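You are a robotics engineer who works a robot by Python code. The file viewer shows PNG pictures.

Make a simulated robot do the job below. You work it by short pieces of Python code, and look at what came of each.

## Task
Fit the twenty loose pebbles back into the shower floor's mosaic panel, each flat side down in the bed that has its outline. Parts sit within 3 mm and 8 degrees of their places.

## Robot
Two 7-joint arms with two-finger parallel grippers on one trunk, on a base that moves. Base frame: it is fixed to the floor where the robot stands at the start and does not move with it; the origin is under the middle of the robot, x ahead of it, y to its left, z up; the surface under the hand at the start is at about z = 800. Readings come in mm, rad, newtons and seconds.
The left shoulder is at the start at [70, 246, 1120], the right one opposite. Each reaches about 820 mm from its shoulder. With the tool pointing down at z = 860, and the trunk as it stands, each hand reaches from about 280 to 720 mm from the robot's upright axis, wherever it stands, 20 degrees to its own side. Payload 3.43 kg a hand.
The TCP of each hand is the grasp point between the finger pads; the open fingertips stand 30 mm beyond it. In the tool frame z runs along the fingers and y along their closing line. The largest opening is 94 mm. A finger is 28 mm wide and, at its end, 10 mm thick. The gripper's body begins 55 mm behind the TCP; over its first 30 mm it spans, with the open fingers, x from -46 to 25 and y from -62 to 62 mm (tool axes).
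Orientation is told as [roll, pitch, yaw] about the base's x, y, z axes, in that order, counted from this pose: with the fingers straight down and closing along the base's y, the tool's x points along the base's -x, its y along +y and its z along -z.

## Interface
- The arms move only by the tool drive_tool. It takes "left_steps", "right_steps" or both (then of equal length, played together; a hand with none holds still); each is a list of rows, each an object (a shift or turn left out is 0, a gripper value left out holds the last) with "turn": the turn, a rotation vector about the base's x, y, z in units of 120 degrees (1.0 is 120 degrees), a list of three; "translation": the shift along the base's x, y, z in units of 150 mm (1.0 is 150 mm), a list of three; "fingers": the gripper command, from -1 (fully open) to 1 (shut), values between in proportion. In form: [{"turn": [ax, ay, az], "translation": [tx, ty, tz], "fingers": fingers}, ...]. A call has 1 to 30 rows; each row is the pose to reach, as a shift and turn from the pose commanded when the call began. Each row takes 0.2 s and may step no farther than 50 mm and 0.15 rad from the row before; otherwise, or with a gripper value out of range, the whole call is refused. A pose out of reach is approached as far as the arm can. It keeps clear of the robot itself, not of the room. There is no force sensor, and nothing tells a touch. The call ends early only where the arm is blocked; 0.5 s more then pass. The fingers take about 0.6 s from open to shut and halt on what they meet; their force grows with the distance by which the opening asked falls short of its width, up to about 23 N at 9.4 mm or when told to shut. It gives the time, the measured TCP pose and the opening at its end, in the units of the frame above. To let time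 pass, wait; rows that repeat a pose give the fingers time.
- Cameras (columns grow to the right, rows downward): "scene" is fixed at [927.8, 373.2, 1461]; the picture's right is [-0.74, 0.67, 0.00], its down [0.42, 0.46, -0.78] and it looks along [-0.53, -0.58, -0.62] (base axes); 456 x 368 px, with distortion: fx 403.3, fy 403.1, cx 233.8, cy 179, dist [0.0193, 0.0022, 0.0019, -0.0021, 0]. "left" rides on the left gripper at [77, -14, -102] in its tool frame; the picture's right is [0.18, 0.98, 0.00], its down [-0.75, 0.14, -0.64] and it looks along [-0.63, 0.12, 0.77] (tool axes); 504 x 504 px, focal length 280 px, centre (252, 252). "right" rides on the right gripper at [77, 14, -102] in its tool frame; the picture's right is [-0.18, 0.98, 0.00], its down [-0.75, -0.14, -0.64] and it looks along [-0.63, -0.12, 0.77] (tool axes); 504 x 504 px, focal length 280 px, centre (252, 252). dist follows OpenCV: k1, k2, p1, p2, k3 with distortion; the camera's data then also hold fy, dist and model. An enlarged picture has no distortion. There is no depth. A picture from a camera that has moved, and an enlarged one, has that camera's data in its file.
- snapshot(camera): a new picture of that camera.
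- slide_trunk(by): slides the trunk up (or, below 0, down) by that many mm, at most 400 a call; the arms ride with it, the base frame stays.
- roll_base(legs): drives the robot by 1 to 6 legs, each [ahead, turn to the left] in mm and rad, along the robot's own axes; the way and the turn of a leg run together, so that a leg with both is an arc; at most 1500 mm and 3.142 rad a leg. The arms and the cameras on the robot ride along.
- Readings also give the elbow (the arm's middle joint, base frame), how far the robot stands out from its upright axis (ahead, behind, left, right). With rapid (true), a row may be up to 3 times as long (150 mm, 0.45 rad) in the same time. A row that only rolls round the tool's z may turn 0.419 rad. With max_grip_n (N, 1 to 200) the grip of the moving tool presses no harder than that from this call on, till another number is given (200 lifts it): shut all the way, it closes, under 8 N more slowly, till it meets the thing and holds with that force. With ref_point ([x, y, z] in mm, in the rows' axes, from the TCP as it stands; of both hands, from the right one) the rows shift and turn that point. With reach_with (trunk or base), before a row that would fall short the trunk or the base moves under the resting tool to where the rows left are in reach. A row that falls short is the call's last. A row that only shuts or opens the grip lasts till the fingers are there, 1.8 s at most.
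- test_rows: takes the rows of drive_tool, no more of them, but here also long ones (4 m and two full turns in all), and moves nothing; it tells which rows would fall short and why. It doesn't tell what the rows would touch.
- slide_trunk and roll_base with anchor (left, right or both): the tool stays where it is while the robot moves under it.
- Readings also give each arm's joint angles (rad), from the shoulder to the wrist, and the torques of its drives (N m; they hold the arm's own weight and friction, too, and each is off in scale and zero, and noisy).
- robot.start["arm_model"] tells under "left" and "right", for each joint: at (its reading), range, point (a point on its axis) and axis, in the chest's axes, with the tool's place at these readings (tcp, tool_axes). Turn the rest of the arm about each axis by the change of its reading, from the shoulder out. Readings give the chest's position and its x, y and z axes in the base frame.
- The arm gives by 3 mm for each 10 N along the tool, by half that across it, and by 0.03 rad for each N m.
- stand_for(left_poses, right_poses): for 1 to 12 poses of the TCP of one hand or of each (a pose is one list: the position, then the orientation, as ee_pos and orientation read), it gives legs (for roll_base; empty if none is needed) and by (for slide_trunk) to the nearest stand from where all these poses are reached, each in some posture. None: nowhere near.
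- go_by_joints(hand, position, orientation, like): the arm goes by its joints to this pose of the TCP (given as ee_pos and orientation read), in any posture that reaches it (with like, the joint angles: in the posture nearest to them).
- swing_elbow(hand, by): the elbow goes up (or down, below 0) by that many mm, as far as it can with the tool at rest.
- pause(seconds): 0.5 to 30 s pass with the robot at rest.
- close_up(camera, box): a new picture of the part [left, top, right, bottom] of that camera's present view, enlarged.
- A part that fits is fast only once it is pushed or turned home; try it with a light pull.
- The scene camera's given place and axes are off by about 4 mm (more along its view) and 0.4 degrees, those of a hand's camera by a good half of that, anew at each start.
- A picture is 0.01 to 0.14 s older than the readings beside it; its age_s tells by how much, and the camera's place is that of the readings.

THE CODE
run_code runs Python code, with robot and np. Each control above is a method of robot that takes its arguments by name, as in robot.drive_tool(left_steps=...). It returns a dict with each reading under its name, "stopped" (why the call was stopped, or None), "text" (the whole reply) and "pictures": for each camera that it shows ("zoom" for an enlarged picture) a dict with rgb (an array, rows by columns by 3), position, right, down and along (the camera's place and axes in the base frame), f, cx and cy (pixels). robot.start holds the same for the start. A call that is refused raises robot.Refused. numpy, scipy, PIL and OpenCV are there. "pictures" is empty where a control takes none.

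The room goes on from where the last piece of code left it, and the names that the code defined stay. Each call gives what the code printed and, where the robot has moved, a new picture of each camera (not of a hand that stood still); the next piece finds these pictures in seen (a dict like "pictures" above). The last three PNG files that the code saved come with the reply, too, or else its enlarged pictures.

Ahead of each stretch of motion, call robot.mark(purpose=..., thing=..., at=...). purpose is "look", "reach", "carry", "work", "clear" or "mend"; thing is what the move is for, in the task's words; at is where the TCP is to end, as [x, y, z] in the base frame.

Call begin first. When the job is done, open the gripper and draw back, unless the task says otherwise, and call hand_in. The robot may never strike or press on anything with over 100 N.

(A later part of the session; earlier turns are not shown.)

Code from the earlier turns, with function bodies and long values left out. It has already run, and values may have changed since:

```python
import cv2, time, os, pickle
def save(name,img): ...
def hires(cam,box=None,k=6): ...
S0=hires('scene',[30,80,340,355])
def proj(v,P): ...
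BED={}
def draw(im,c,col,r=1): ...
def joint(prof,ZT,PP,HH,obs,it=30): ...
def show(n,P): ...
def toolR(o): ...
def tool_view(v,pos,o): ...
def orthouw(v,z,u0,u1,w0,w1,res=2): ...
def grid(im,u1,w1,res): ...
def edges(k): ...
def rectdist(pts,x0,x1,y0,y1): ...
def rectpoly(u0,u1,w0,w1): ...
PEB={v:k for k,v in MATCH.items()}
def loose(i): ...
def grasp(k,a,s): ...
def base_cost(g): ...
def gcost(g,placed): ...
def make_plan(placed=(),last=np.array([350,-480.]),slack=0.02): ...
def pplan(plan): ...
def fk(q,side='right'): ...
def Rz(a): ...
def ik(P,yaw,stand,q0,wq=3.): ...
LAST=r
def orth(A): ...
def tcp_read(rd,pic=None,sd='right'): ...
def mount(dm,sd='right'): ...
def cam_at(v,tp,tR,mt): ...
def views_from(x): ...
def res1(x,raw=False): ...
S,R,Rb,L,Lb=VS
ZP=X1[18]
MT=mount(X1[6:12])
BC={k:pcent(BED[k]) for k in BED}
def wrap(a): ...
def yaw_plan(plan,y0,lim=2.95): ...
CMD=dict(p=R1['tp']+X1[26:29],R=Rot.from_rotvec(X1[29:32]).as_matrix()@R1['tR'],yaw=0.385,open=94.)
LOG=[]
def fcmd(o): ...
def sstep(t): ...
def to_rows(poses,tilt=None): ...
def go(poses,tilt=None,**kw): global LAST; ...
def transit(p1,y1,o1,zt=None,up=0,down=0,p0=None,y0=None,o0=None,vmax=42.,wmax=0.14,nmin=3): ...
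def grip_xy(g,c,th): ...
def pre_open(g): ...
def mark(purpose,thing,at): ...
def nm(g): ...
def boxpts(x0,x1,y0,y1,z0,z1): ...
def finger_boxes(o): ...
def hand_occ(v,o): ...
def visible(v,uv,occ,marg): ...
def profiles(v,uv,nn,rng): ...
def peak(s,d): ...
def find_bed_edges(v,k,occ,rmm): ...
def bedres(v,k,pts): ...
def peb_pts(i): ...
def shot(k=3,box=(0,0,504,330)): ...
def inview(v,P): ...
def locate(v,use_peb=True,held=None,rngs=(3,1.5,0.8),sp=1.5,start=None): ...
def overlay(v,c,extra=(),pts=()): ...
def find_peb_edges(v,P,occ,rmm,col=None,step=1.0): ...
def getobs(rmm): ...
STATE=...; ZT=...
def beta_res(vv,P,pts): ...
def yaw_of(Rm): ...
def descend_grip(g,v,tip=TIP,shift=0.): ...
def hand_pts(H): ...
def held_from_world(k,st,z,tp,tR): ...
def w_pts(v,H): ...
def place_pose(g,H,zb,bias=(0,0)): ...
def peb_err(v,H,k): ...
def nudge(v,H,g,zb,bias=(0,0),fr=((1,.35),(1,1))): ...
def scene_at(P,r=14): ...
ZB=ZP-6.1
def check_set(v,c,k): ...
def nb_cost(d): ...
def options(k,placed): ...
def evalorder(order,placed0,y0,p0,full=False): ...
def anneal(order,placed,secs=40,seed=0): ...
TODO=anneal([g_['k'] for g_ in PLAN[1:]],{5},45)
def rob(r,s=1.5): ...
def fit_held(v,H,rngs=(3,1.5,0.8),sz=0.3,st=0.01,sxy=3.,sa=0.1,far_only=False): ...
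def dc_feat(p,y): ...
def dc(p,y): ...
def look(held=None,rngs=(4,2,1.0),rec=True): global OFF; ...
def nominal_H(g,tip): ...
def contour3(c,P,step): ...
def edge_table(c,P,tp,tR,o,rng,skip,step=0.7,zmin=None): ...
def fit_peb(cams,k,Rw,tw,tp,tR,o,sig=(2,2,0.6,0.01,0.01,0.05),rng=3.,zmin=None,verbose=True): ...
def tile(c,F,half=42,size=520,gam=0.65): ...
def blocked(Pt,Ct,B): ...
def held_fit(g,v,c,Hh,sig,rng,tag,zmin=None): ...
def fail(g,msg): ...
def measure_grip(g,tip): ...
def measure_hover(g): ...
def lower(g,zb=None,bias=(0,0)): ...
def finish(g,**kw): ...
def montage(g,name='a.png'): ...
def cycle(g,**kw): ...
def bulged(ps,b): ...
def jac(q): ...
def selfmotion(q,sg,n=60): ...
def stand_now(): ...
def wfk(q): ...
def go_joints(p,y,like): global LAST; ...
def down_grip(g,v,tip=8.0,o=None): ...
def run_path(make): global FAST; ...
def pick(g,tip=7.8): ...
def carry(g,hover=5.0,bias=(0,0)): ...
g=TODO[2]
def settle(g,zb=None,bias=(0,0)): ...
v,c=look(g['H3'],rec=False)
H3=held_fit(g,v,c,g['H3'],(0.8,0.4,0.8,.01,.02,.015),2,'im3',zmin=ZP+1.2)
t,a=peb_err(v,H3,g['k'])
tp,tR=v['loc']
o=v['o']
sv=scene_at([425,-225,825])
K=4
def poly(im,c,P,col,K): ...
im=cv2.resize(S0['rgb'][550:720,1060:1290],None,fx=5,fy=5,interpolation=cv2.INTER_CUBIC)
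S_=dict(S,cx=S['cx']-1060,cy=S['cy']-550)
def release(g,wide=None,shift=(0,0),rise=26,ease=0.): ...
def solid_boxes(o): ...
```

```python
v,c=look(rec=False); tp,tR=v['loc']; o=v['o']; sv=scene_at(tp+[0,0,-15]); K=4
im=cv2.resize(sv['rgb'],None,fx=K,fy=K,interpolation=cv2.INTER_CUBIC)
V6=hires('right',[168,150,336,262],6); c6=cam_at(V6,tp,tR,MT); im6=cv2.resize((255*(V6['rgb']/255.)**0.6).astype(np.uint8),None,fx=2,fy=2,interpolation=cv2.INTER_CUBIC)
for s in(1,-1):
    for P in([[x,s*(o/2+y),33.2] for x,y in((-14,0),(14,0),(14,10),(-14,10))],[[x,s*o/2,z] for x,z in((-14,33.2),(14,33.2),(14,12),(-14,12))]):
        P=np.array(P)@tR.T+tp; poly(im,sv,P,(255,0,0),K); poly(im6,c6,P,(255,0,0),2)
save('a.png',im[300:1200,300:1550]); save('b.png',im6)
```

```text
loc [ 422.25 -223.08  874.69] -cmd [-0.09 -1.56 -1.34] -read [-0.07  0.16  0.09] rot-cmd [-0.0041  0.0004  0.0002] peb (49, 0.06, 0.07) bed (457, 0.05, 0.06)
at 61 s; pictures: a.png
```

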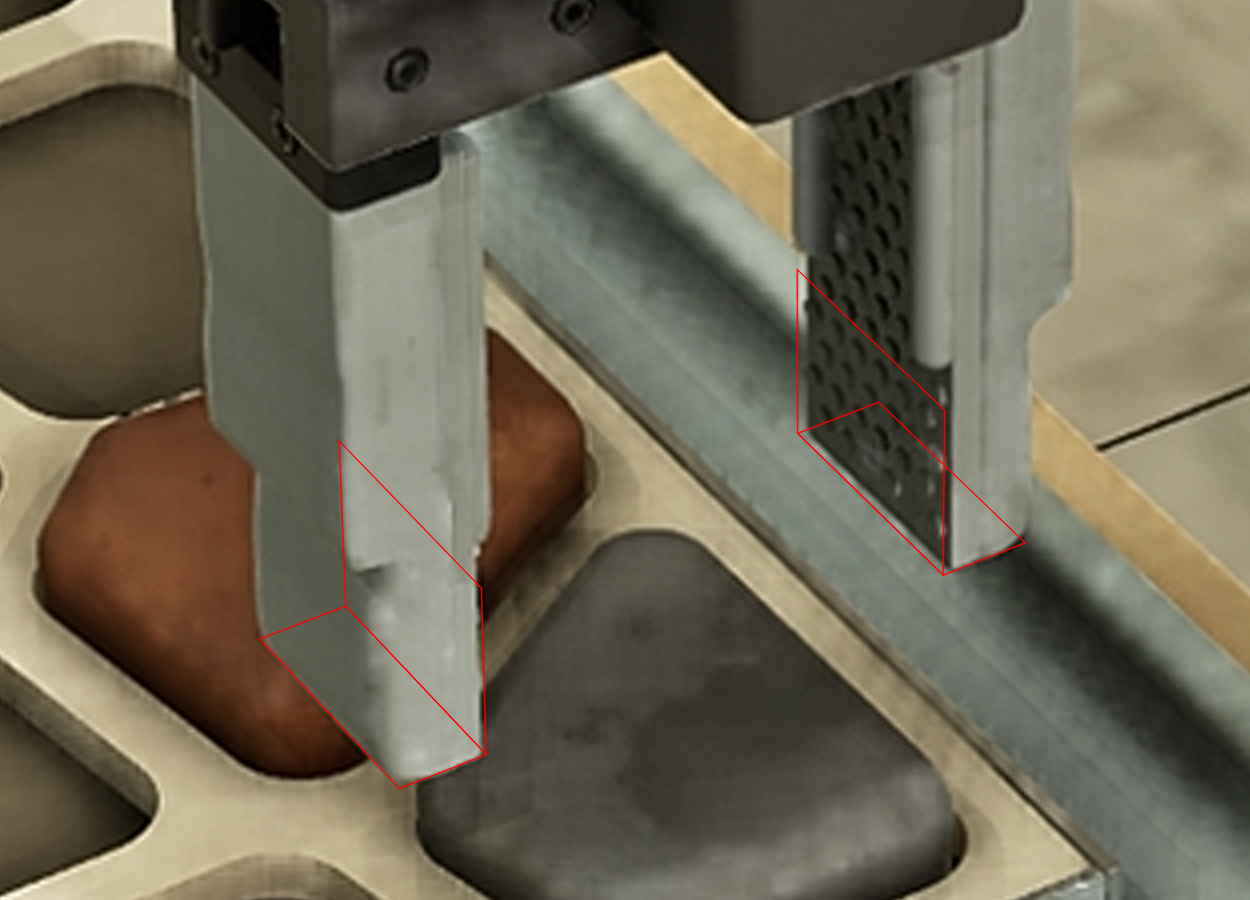

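View /workdir/runs/start0/b.png

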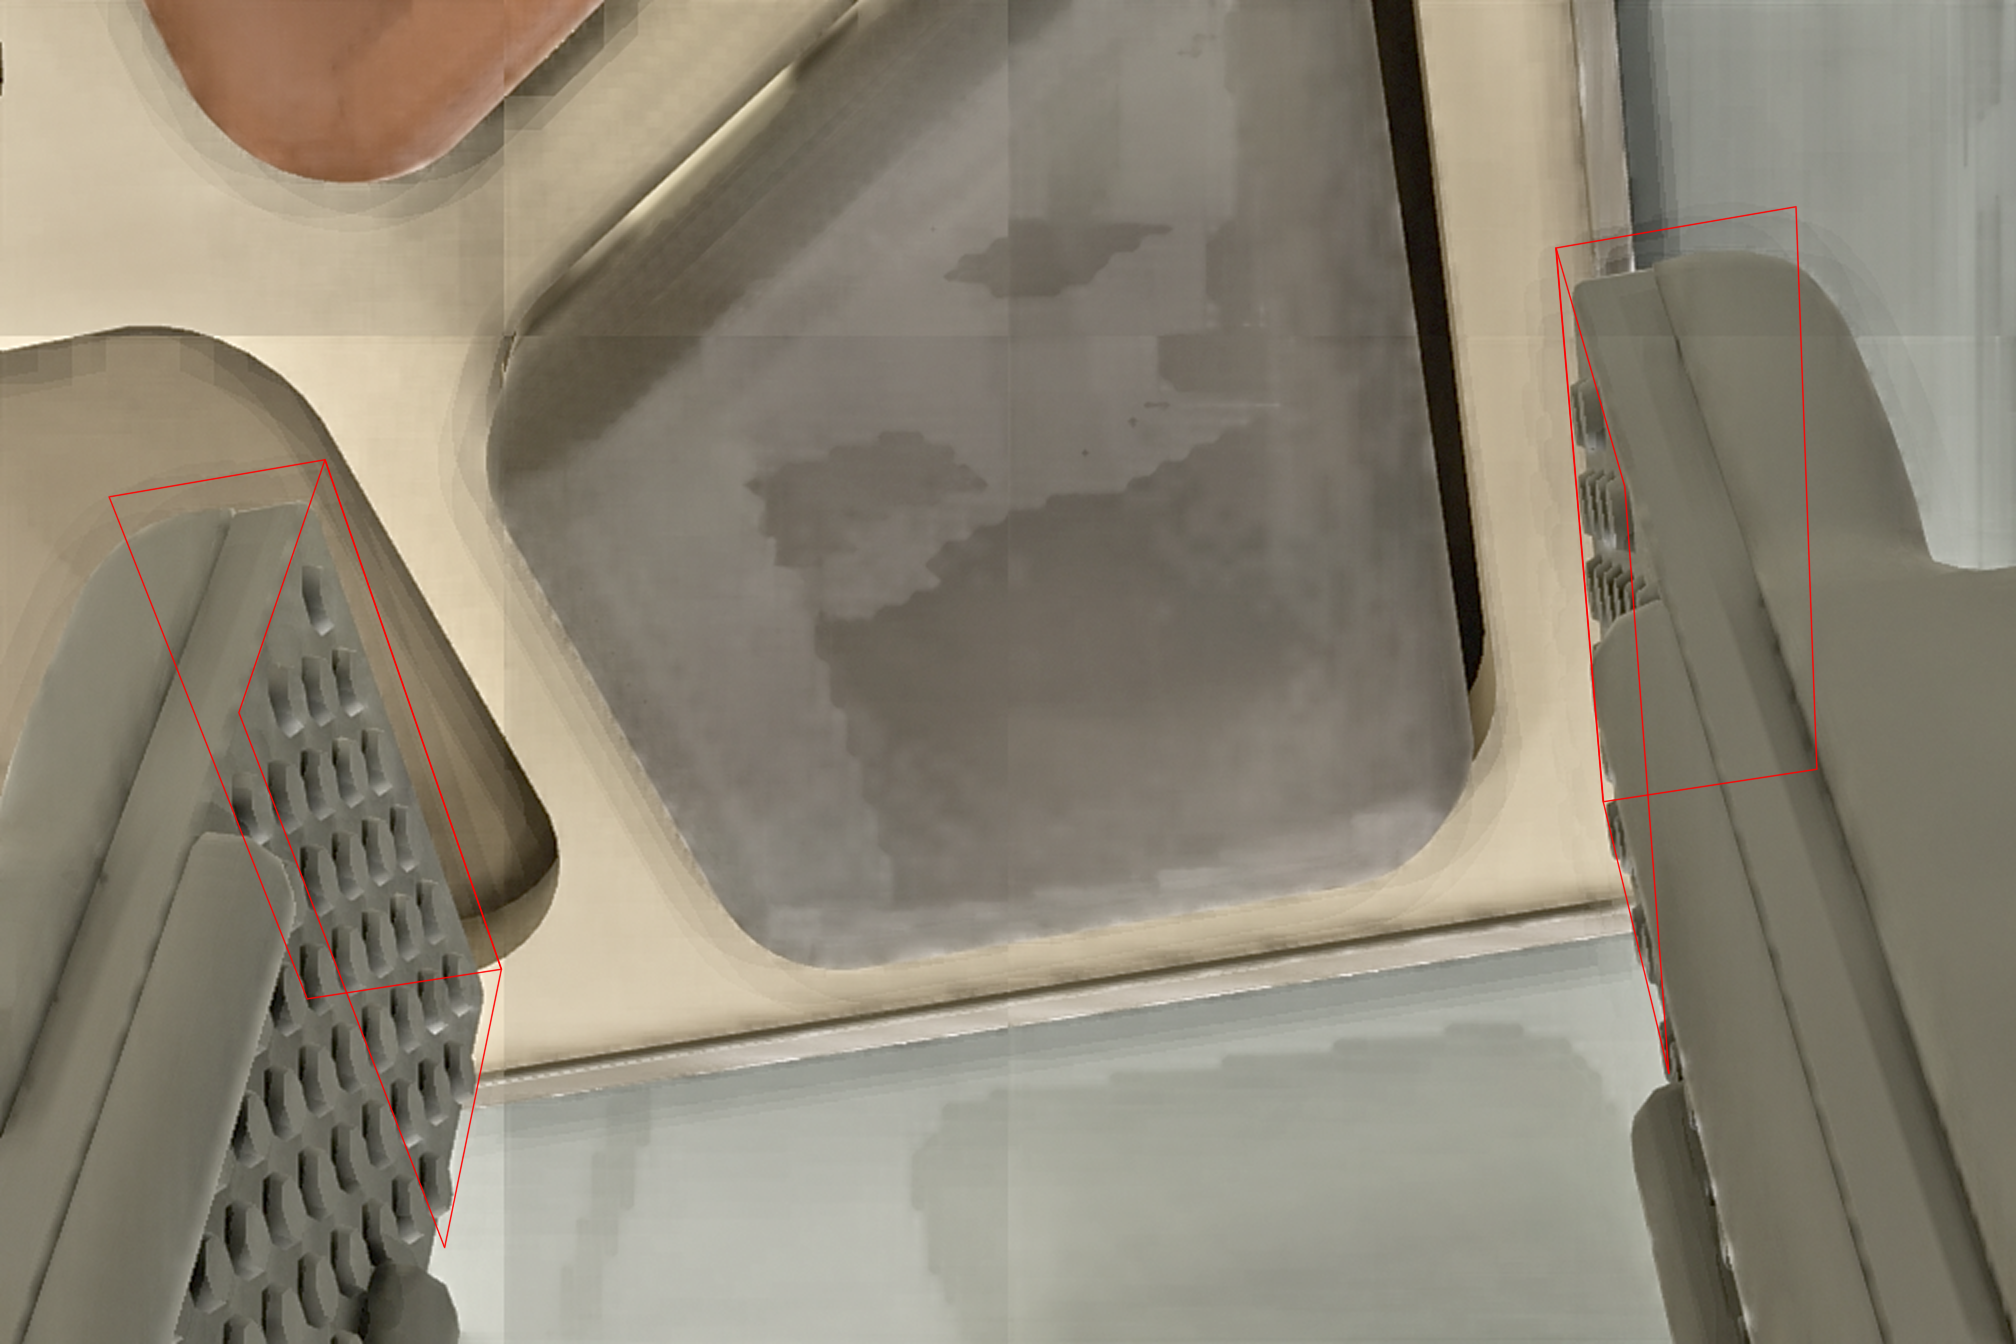

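```python
def grip_xy(g,c,th):
    n=np.array([np.cos(g['a']+th),np.sin(g['a']+th)]); t=np.array([-n[1],n[0]])
    return np.array(c)+(g['s']+1.2*(1-2*g['f']))*t+(g['yA']+g['yB'])/2*n
def measure_grip(g,tip):
    i=PEB[g['k']]; st=STATE[i]; g['st']=st if st[0]=='loose' else g['st']; st=g['st']; STATE[i]=('held',); Hn=nominal_H(g,tip)
    v,c=look(Hn); H0=held_from_world(g['k'],st[1:],ZT,*v['loc']); H0['t'][1]=Hn['t'][1]
    Hh=held_fit(g,v,c,H0,(1.5,0.7,0.4,.004,.006,.03),3,'im1'); print(' off nominal',np.round(Hh['t']-Hn['t'],2),'tip %.2f W %.1f read'%(Hh['t'][2]-30,g['W']),v['o']); g['H']=Hh
    if Hh['frac']<0.5 or abs(v['o']-g['W'])>2.5 or not 7.5<Hh['t'][2]-30<13: fail(g,'check the grip')
def run_path(make):
    for b in(0,30,60):
        ps=make(0.14)
        if len(ps)>30: ps=make(0.149)
        if b: ps=bulged(make(0.14),b)
        tr=robot.test_rows(right_steps=to_rows(ps)[0])['text']
        if 'every row is in reach' in tr: return go(ps)
        print(b,tr)
    raise RuntimeError('reach')
def seat_z(g): return max(ZB-0.3,ZP+3.4-(g['H2']['t'][2]-30))
def cycle(g,tip=10.3):
    print('== bed',g['k'],'pebble',PEB[g['k']]); pick(g,tip); carry(g); lower(g,seat_z(g)); finish(g); montage(g)
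g=TODO[3]; pick(g,10.3); carry(g); lower(g,seat_z(g)); montage(g)
```

```text
t 64.2 rows 13 stopped None read-cmd [-0.9 -1.2  0.6] ori [-0.003, 0.004, 1.491] w 48.6 q [ 1.38  2.23  1.11  1.8  -1.3  -1.1  -1.25] elbow [ 142. -587. 1248.] chest z 1231.5
 loc [ 412.2  -637.82  861.08] -cmd [ 1.7  -3.4  -0.92] -read [ 0.4  -0.36 -0.31] rot-cmd [-0.0024 -0.0015  0.0021] peb (493, -0.04, 0.11) bed None
 fix [ -0.43   0.42 -18.45]
t 65.7 rows 4 stopped None read-cmd [-0.4 -0.7  0.1] ori [-0.003, 0.004, 1.491] w 33.5 q [ 1.4   2.19  1.05  1.77 -1.32 -1.05 -1.27] elbow [ 150. -590. 1243.] chest z 1231.5
 loc [ 411.87 -637.48  842.91] -cmd [ 1.8  -3.48 -0.64] -read [ 0.38 -0.32  0.23] rot-cmd [-0.0026 -0.0013  0.0043] peb (277, -0.02, 0.1) bed None
 fit: moved [ 0.2  -0.17 -0.02] [ 0.001 -0.009  0.022] [('right', 129, 1.0, 0.06), ('scene', 107, 1.0, 0.11)]
 off nominal [ 0.03 -0.18  0.16] tip 10.46 W 35.0 read 33.5
t 70.1 rows 20 stopped None read-cmd [-0.4  0.4  1.1] ori [0.005, 0.002, -0.287] w 33.5 q [ 1.32  1.15  1.36  1.74 -1.37 -1.37  1.7 ] elbow [ 420. -486. 1193.] chest z 1232.0
 loc [ 600.93 -237.44  862.83] -cmd [0.01 0.85 0.12] -read [-0.1   1.29  0.42] rot-cmd [ 0.0055 -0.0006  0.0009] peb (136, 0.08, 0.14) bed (523, 0.05, 0.06)
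 fit: moved [-0.09  0.07  0.03] [ 0.001  0.006 -0.003] [('right', 96, 0.74, 0.06), ('scene', 93, 0.97, 0.06)]
 pebble vs bed: xy [-0.02  1.56] deg 0.21 bottom over rim 5.68 tilt [-0.006 -0.003]
 pebble vs bed: xy [-0.02  1.56] deg 0.21 bottom over rim 5.68 tilt [-0.006 -0.003]
t 71.3 rows 4 stopped None read-cmd [0.7 0.3 0.3] ori [0.005, 0.002, -0.287] w 33.5 q [ 1.3   1.14  1.35  1.72 -1.39 -1.34  1.68] elbow [ 417. -483. 1189.] chest z 1232.1
 loc [ 600.91 -239.78  851.11] -cmd [-0.04  0.08  0.49] -read [-0.12  0.09  0.78] rot-cmd [ 0.0052 -0.0008  0.0054] peb (114, 0.07, 0.1) bed (467, 0.05, 0.06)
 fit: moved [-0.11  0.03  0.12] [-0.001  0.    -0.   ] [('right', 42, 0.93, 0.05), ('scene', 30, 0.86, 0.04)]
 pebble vs bed: xy [ 0.07 -0.79] deg 0.28 bottom over rim -6.16 tilt [-0.006 -0.004]
at 71 s; pictures: scene, right, a.png
```

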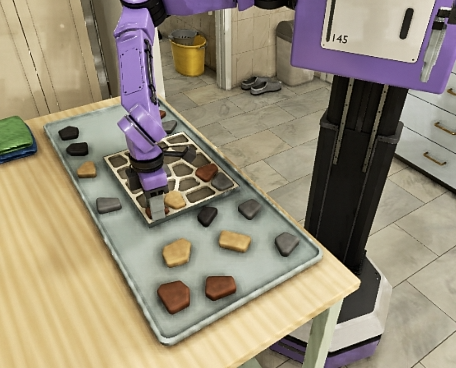

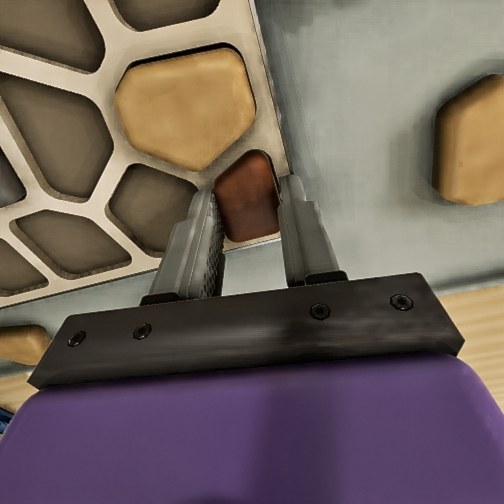

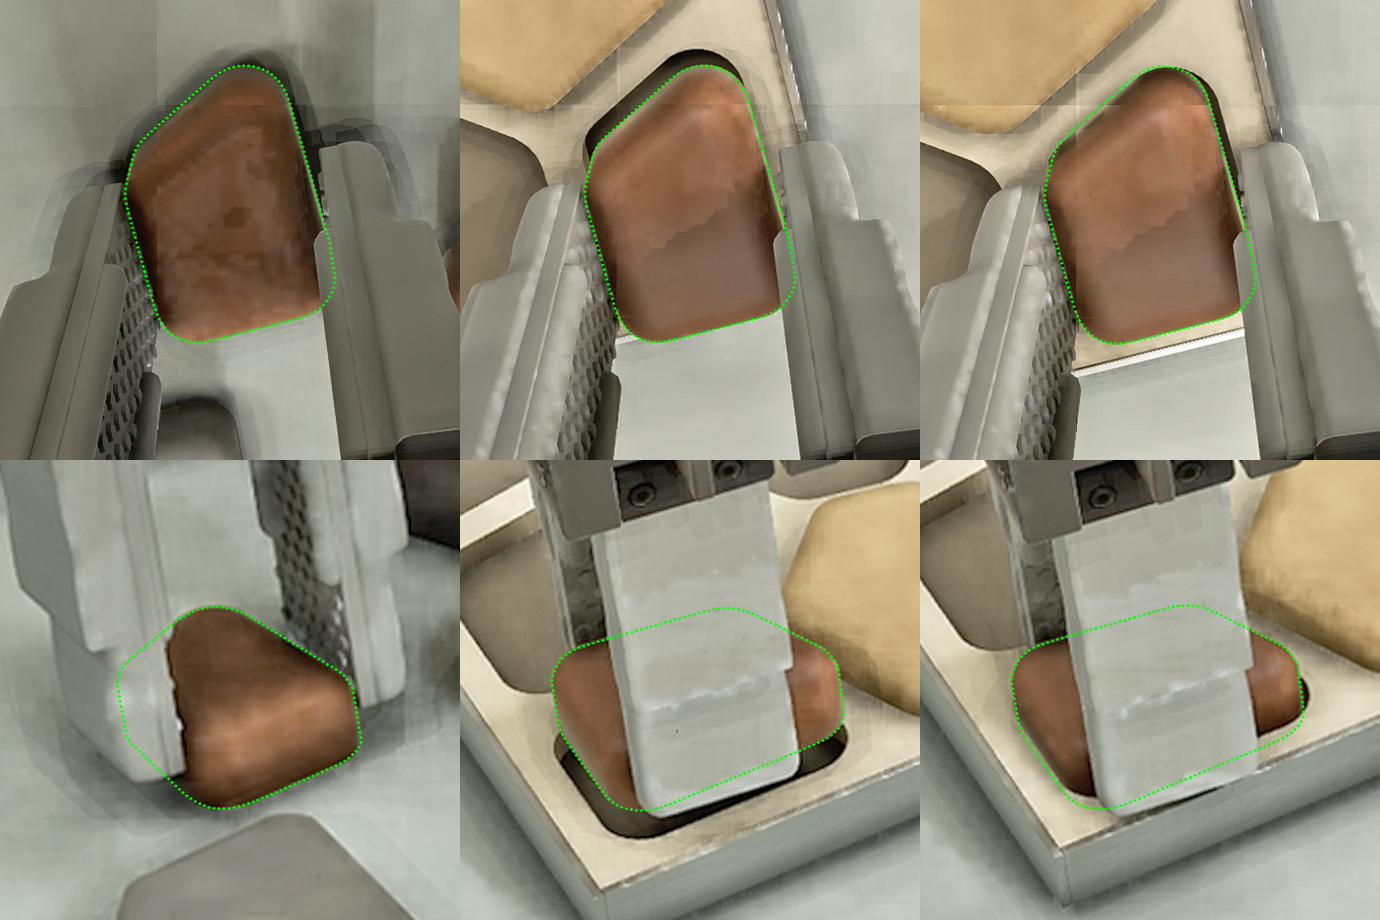

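```python
p0=CMD['p'].copy(); y,o=CMD['yaw'],CMD['open']; mark('work',nm(g),p0-[0,0,3.5])
go([(p0+[0,.3,-2],y,o),(p0+[0,.3,-3.5],y,o)])
v,c=look(g['H3'],rec=False); H3=held_fit(g,v,c,g['H3'],(0.8,0.4,0.8,.01,.02,.015),2,'im3',zmin=ZP+1.2); peb_err(v,H3,g['k']); print('tips over grout',v['loc'][0][2]-33.2-ZP)
go([(p0+[0,.5,-1],y,o),(p0+[0,.6,2],y,o)])
v,c=look(H3,rec=False); H3=held_fit(g,v,c,H3,(0.8,0.4,0.8,.01,.02,.015),2,'im3',zmin=ZP+1.2); peb_err(v,H3,g['k']); g['v3']=v; g['H3']=H3
```

```text
t 72.0 rows 2 stopped None read-cmd [0.7 0.1 3.7] ori [0.0, -0.003, -0.289] w 33.5 q [ 1.3   1.14  1.35  1.72 -1.39 -1.34  1.68] elbow [ 422. -481. 1189.] chest z 1232.5
 loc [ 600.87 -239.67  851.01] -cmd [-0.07 -0.12  3.89] -read [-0.16 -0.1   2.72] rot-cmd [ 0.003  -0.0032  0.0054] peb (113, 0.03, 0.07) bed (465, 0.05, 0.06)
 fit: moved [ 0.   -0.01 -0.02] [-0.001  0.001 -0.001] [('right', 42, 0.93, 0.04), ('scene', 31, 0.89, 0.04)]
 pebble vs bed: xy [ 0.13 -0.77] deg 0.34 bottom over rim -6.24 tilt [-0.007 -0.003]
tips over grout 1.1551956948328552
t 72.7 rows 2 stopped None read-cmd [ 0.8 -0.3 -1.7] ori [0.005, 0.002, -0.287] w 33.8 q [ 1.31  1.14  1.35  1.72 -1.39 -1.34  1.68] elbow [ 418. -482. 1187.] chest z 1233.1
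 loc [ 600.98 -239.7   851.13] -cmd [ 0.04 -0.44 -1.49] -read [-0.04 -0.42 -0.32] rot-cmd [ 0.0048 -0.0014  0.0057] peb (114, 0.03, 0.08) bed (466, 0.05, 0.06)
 fit: moved [ 0.   -0.04 -0.  ] [-0.001 -0.    -0.   ] [('right', 43, 0.93, 0.05), ('scene', 31, 0.89, 0.05)]
 pebble vs bed: xy [ 0.15 -0.75] deg 0.38 bottom over rim -6.12 tilt [-0.006 -0.005]
at 73 s; pictures: scene, 529_zoom.png, 530_zoom.png, 531_zoom.png
```

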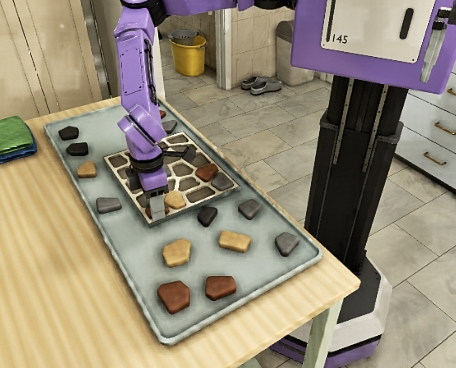

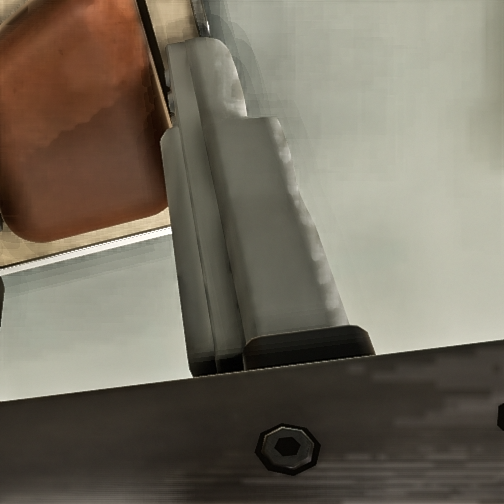

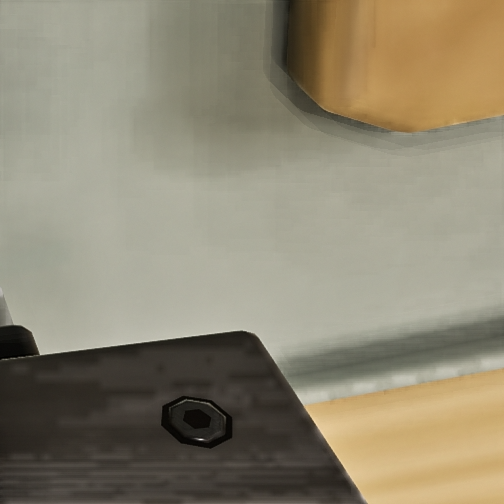

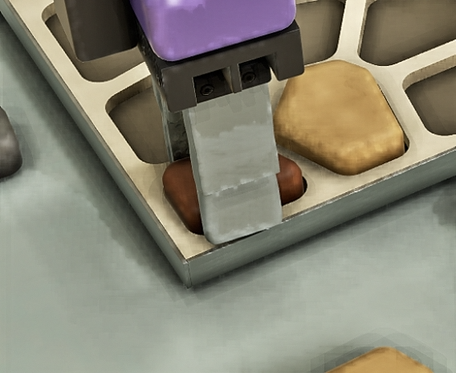

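```python
go([(p0+[0,.6,4.5],y,o)])
v,c=look(H3,rec=False); H3=held_fit(g,v,c,H3,(0.8,0.4,1.5,.01,.02,.015),3,'im3',zmin=ZP+1.2); peb_err(v,H3,g['k']); g['v3']=v; g['H3']=H3; print(LAST['right_joint torques'],[l[1]['right_joint torques'] for l in LOG[-5:-1]]); montage(g)
```

```text
t 73.3 rows 1 stopped None read-cmd [-0.3 -0.8 -0.5] ori [0.006, 0.002, -0.287] w 33.8 q [ 1.31  1.15  1.35  1.73 -1.38 -1.34  1.69] elbow [ 417. -484. 1188.] chest z 1233.2
 loc [ 600.85 -240.06  854.34] -cmd [-0.1  -0.8  -0.78] -read [-0.18 -0.78 -0.05] rot-cmd [ 0.007  -0.0026  0.0051] peb (119, 0.06, 0.11) bed (483, 0.05, 0.06)
 fit: moved [0.01 0.02 0.05] [-0.003 -0.002 -0.002] [('right', 45, 0.94, 0.06), ('scene', 37, 0.9, 0.06)]
 pebble vs bed: xy [ 0.09 -0.98] deg 0.49 bottom over rim -2.96 tilt [-0.01 -0.01]
[12.9, 2.6, 7.61, 0.82, 0.06, -0.32, 0.03] [[12.34, 1.28, 7.74, 0.41, -0.08, 0.09, -0.04], [12.5, 1.48, 7.17, 0.06, -0.15, 0.12, -0.04], [9.8, 0.6, 5.12, 0.16, 0.02, 0.33, 0.01], [13.41, 2.12, 7.77, 0.76, 0.09, 0.05, -0.05]]
at 73 s; pictures: scene, right, a.png
```

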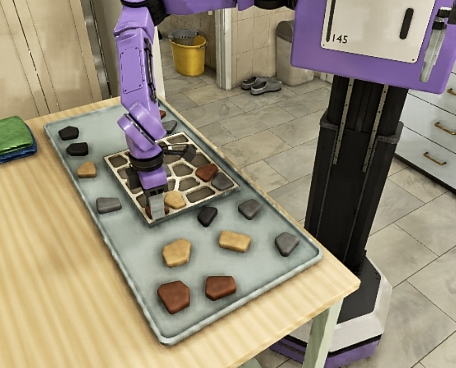

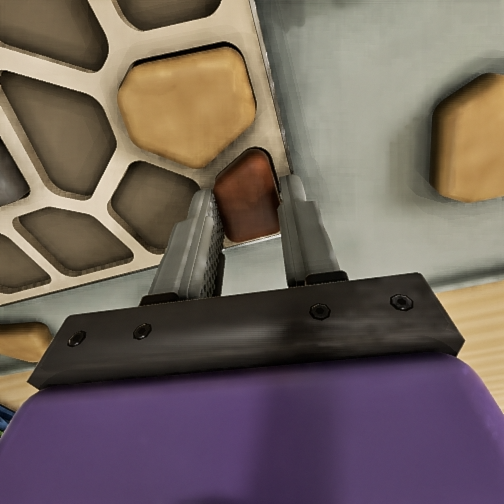

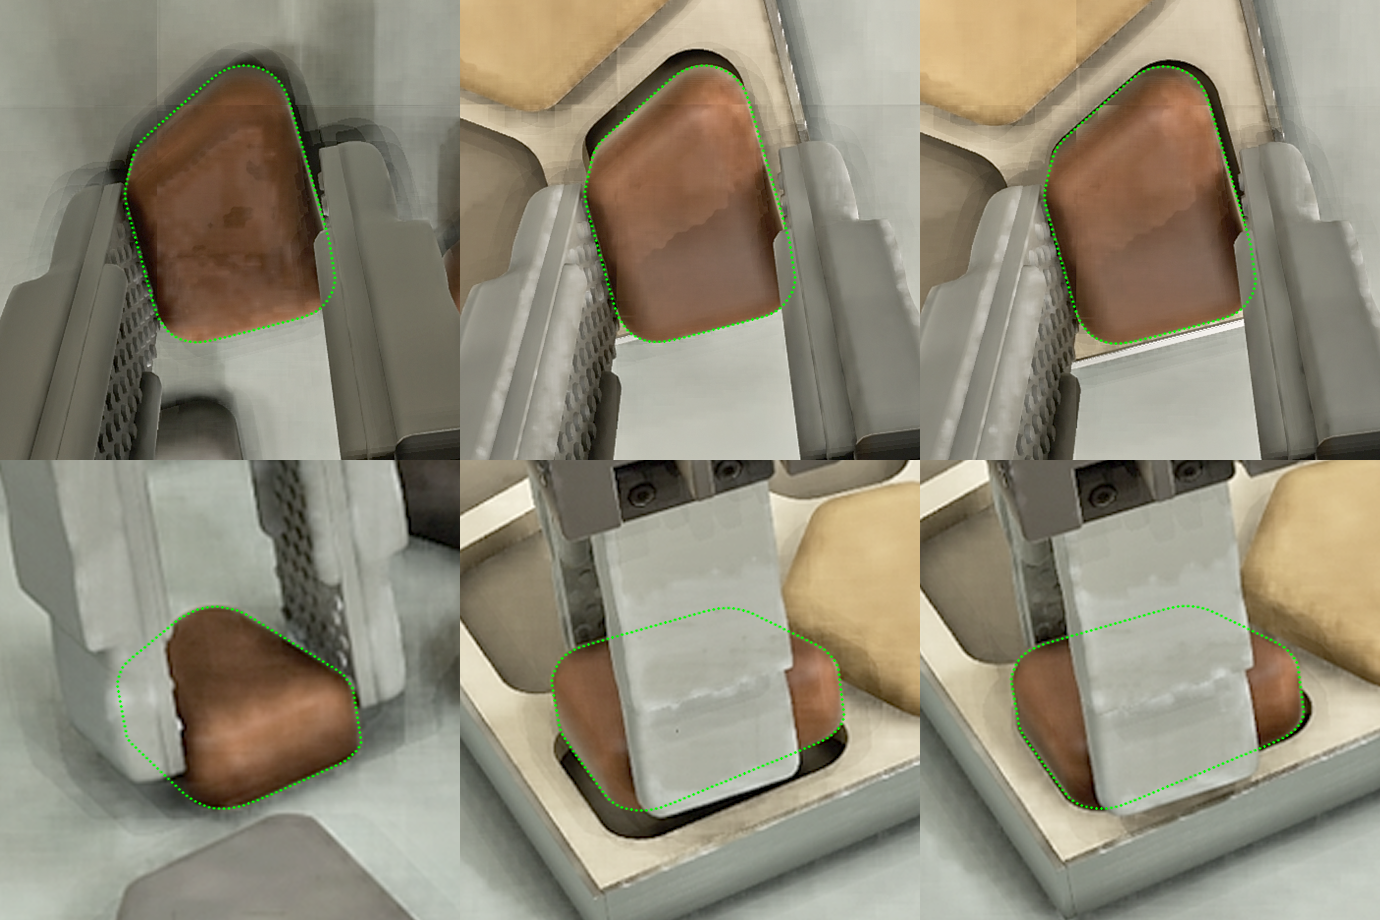

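```python
mark('carry',nm(g),p0); go([(p0+[0,0.9,0],y,o)]); finish(g); montage(g,'b.png')
def travel_bias(g):
    d=BC[g['k']]-np.array(g['st'][1:3]); return 0.45*d/np.linalg.norm(d)
def cycle(g,tip=10.3):
    print('== bed',g['k'],'pebble',PEB[g['k']]); pick(g,tip); carry(g); lower(g,seat_z(g),travel_bias(g)); finish(g); montage(g)
g=TODO[4]; cycle(g)
```

```text
t 73.9 rows 1 stopped None read-cmd [ 1.2 -1.8  0.9] ori [0.005, 0.002, -0.287] w 33.8 q [ 1.31  1.14  1.34  1.72 -1.39 -1.33  1.68] elbow [ 418. -482. 1191.] chest z 1233.3
t 76.0 rows 4 stopped None read-cmd [ 0.5 -0.7 -1.1] ori [0.005, 0.0, -0.287] w 41.7 q [ 1.36  1.17  1.34  1.77 -1.35 -1.39  1.71] elbow [ 415. -487. 1199.] chest z 1233.2
 loc [ 600.91 -239.    875.38] -cmd [-0.04 -0.04 -1.24] -read [-0.12 -0.03 -0.21] rot-cmd [ 0.0042 -0.0034  0.0049] peb (153, 0.12, 0.12) bed (535, 0.04, 0.06)
 fit: moved [-0.34 -0.94  0.15] [ 0.005 -0.002 -0.006] [('right', 95, 0.94, 0.06), ('scene', 44, 0.92, 0.03)]
 SET bed 0 off [ 0.06 -1.04 -0.16] deg 0.4 tilt [-0.     0.005]
== bed 6 pebble 9
t 79.3 rows 13 stopped None read-cmd [-0.4 -2.7  0.7] ori [0.003, 0.003, -0.664] w 55.0 q [ 1.38  1.46  1.19  1.38 -1.14 -1.18  1.25] elbow [ 352. -544. 1212.] chest z 1233.2
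 loc [ 635.12 -497.65  843.13] -cmd [ 1.05 -0.3  -0.14] -read [-0.24  0.2   0.29] rot-cmd [0.0032 0.0002 0.0004] peb (104, 0.03, 0.08) bed (131, 0.04, 0.06)
 fit: moved [ 0.37 -0.12 -0.16] [-0.001 -0.004  0.004] [('right', 179, 1.0, 0.08), ('scene', 102, 1.0, 0.15)]
 off nominal [-0.06 -0.12  0.25] tip 10.55 W 55.8 read 55.0
t 83.3 rows 18 stopped None read-cmd [ 1.  -0.4  0.5] ori [-0.002, 0.004, 0.825] w 55.0 q [ 1.47  1.46  1.13  2.03 -1.48 -1.29  0.56] elbow [ 354. -545. 1213.] chest z 1233.2
 loc [ 532.12 -311.    863.47] -cmd [ 0.81 -0.64  0.66] -read [0.73 0.92 0.89] rot-cmd [-0.0041  0.0022 -0.0016] peb (80, 0.0, 0.06) bed (624, 0.02, 0.04)
 fit: moved [ 0.18 -0.09 -0.16] [ 0.005  0.018 -0.   ] [('right', 169, 0.95, 0.08), ('scene', 162, 0.99, 0.06)]
 pebble vs bed: xy [0.51 0.43] deg -0.08 bottom over rim 6.41 tilt [0.006 0.018]
 pebble vs bed: xy [0.51 0.43] deg -0.08 bottom over rim 6.41 tilt [0.006 0.018]
t 84.5 rows 4 stopped None read-cmd [ 1.3 -0.5  1.6] ori [-0.001, 0.002, 0.832] w 55.0 q [ 1.45  1.44  1.11  2.01 -1.51 -1.25  0.54] elbow [ 358. -540. 1210.] chest z 1233.3
 loc [ 531.74 -311.58  851.32] -cmd [ 1.16 -1.19  1.32] -read [1.01 0.3  1.02] rot-cmd [-0.0034  0.0034  0.0048] peb (60, 0.05, 0.07) bed (544, 0.02, 0.04)
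 fit: moved [-0.26  0.13  0.04] [-0.003 -0.004  0.004] [('right', 84, 0.99, 0.02), ('scene', 7, 0.1, 0.1)]
 pebble vs bed: xy [0.14 0.19] deg 0.12 bottom over rim -5.78 tilt [0.006 0.012]
t 86.2 rows 4 stopped None read-cmd [-0.2 -0.5  0.2] ori [-0.001, 0.002, 0.834] w 62.9 q [ 1.5   1.48  1.13  2.05 -1.46 -1.33  0.55] elbow [ 349. -546. 1217.] chest z 1233.2
 loc [ 531.72 -311.68  876.04] -cmd [ 1.15 -1.28  0.04] -read [1.   0.21 0.31] rot-cmd [-0.0019  0.0025  0.0052] peb (95, 0.01, 0.09) bed (687, 0.02, 0.05)
 fit: moved [-0.14 -0.08 -0.27] [-0.    -0.002 -0.002] [('right', 149, 0.95, 0.03), ('scene', 35, 0.36, 0.06)]
 SET bed 6 off [0.16 0.06 0.27] deg 0.1 tilt [-0.001 -0.001]
at 86 s; pictures: scene, right, b.png, a.png
```

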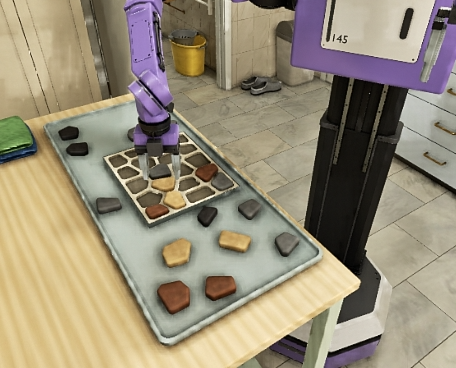

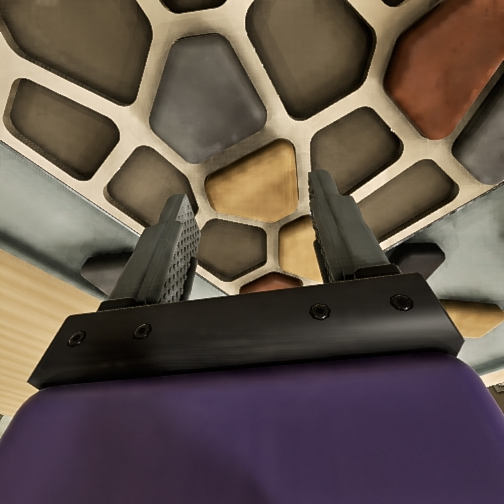

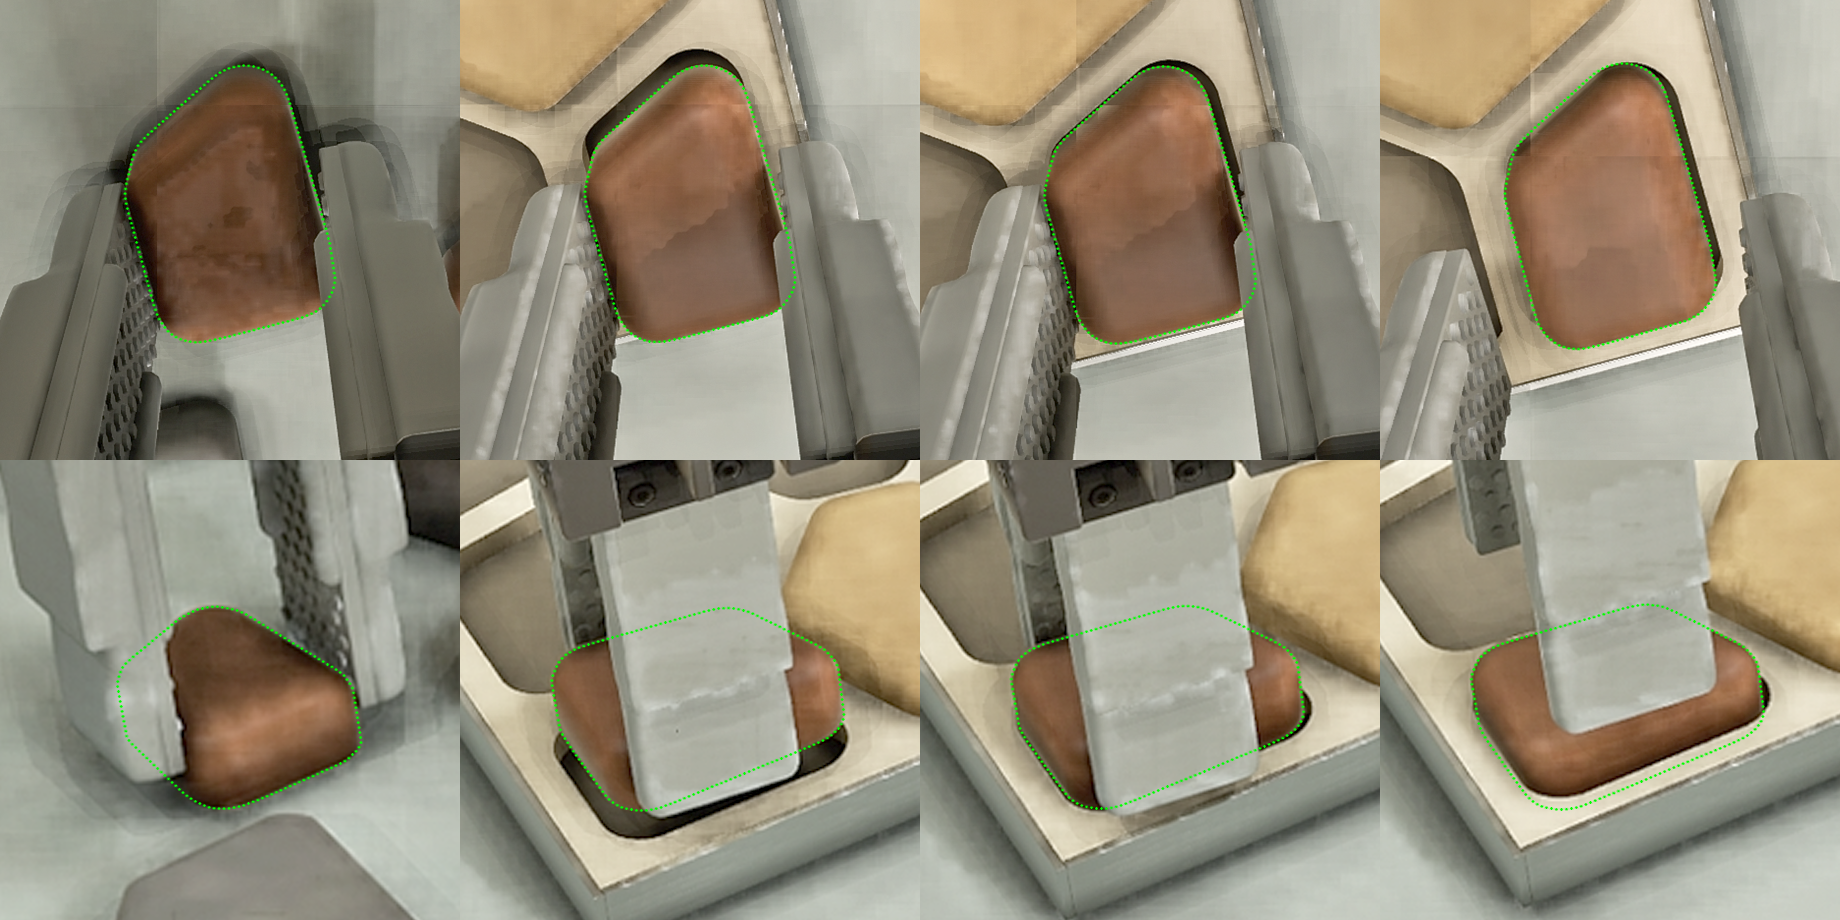

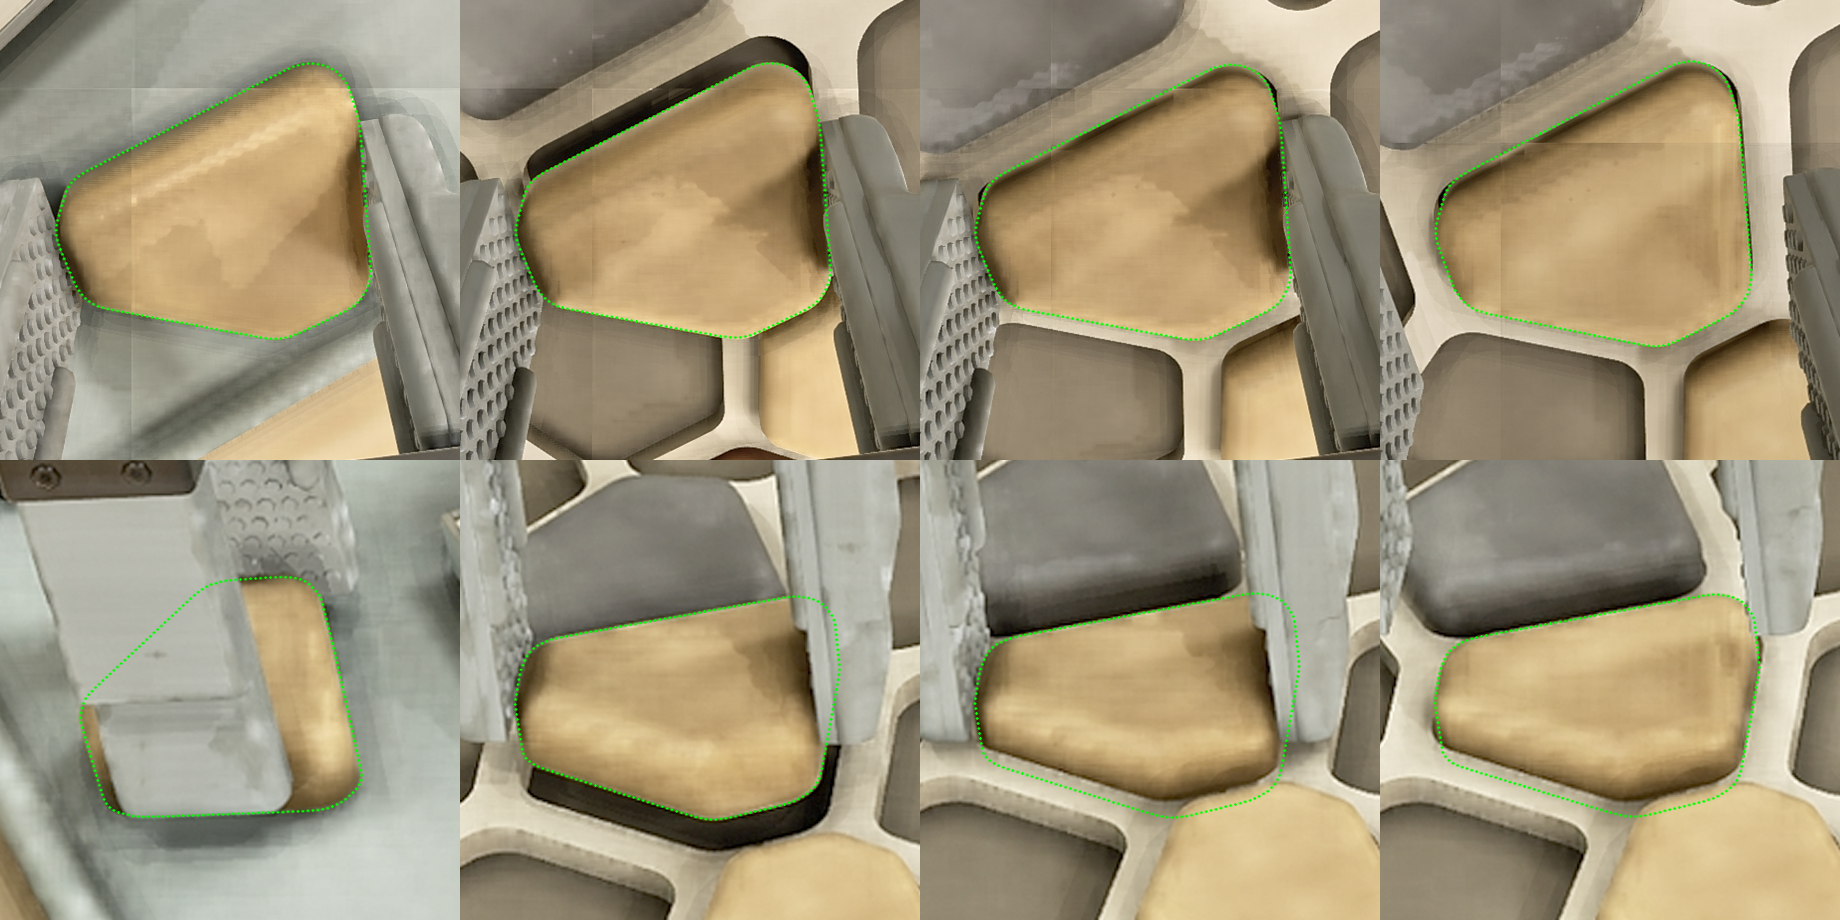

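```python
def montage(g,name='a.png'): save(name,cv2.resize(np.hstack([g[k] for k in('im1','im2','im3','im4') if k in g]),None,fx=.7,fy=.7,interpolation=cv2.INTER_AREA))
g=TODO[5]; cycle(g)
```

```text
== bed 9 pebble 12
t 88.8 rows 10 stopped None read-cmd [-0.5 -1.   0.4] ori [0.001, 0.0, 0.392] w 33.2 q [ 1.37  1.    1.2   1.92 -1.52 -1.31  1.38] elbow [ 439. -448. 1192.] chest z 1236.2
 loc [ 519.39 -161.2   842.76] -cmd [-0.39 -1.35 -0.49] -read [ 0.06 -0.79  0.  ] rot-cmd [ 0.0007 -0.0006  0.005 ] peb (284, 0.08, 0.09) bed (267, 0.03, 0.04)
 fit: moved [-0.16 -0.32 -0.03] [ 0.    -0.002 -0.006] [('right', 130, 1.0, 0.05), ('scene', 88, 1.0, 0.05)]
 off nominal [-0.4  -0.32  0.01] tip 10.31 W 33.9 read 33.2
t 94.6 rows 26 stopped None read-cmd [ 0.2 -0.8  1.3] ori [0.003, 0.001, 2.976] w 33.2 q [ 1.48  1.87  1.09  1.96 -1.44 -1.23 -2.12] elbow [ 243. -590. 1225.] chest z 1234.9
 loc [ 510.27 -474.11  862.65] -cmd [ 3.13 -1.25  0.18] -read [0.53 0.67 0.25] rot-cmd [-0.0019  0.0002  0.0006] peb (185, 0.06, 0.09) bed (582, 0.03, 0.04)
 fit: moved [ 0.14  0.09 -0.12] [0.002 0.007 0.004] [('right', 127, 0.98, 0.06), ('scene', 90, 0.97, 0.1)]
 pebble vs bed: xy [0.69 0.49] deg -0.21 bottom over rim 5.81 tilt [-0.006  0.   ]
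 pebble vs bed: xy [0.69 0.49] deg -0.21 bottom over rim 5.81 tilt [-0.006  0.   ]
t 95.9 rows 4 stopped None read-cmd [ 1.  -0.8  0.4] ori [0.002, 0.001, 2.983] w 33.2 q [ 1.48  1.85  1.06  1.93 -1.46 -1.18 -2.14] elbow [ 250. -587. 1226.] chest z 1234.9
 loc [ 509.93 -475.53  850.84] -cmd [ 3.48 -1.72  0.59] -read [0.8  0.1  0.82] rot-cmd [-0.0021  0.0014  0.005 ] peb (185, 0.07, 0.1) bed (474, 0.04, 0.05)
 fit: moved [-0.11 -0.15  0.06] [-0.    -0.005 -0.003] [('right', 49, 0.79, 0.03), ('scene', 37, 0.97, 0.11)]
 pebble vs bed: xy [ 0.17 -0.76] deg 0.39 bottom over rim -6.06 tilt [0. 0.]
t 97.6 rows 4 stopped None read-cmd [ 0.3  0.3 -0.8] ori [0.002, 0.001, 2.983] w 41.1 q [ 1.49  1.9   1.12  1.98 -1.42 -1.28 -2.12] elbow [ 236. -588. 1227.] chest z 1234.8
 loc [ 509.46 -475.41  875.15] -cmd [ 3.02 -1.6  -1.1 ] -read [ 0.34  0.22 -0.39] rot-cmd [-0.0029  0.0019  0.0057] peb (186, 0.07, 0.1) bed (729, 0.02, 0.05)
 fit: moved [ 0.33  0.76 -0.1 ] [-0.004 -0.002 -0.01 ] [('right', 89, 0.59, 0.04), ('scene', 40, 0.95, 0.04)]
 SET bed 9 off [ 0.19 -0.83  0.1 ] deg 0.6 tilt [0.003 0.003]
at 98 s; pictures: scene, right, a.png
```

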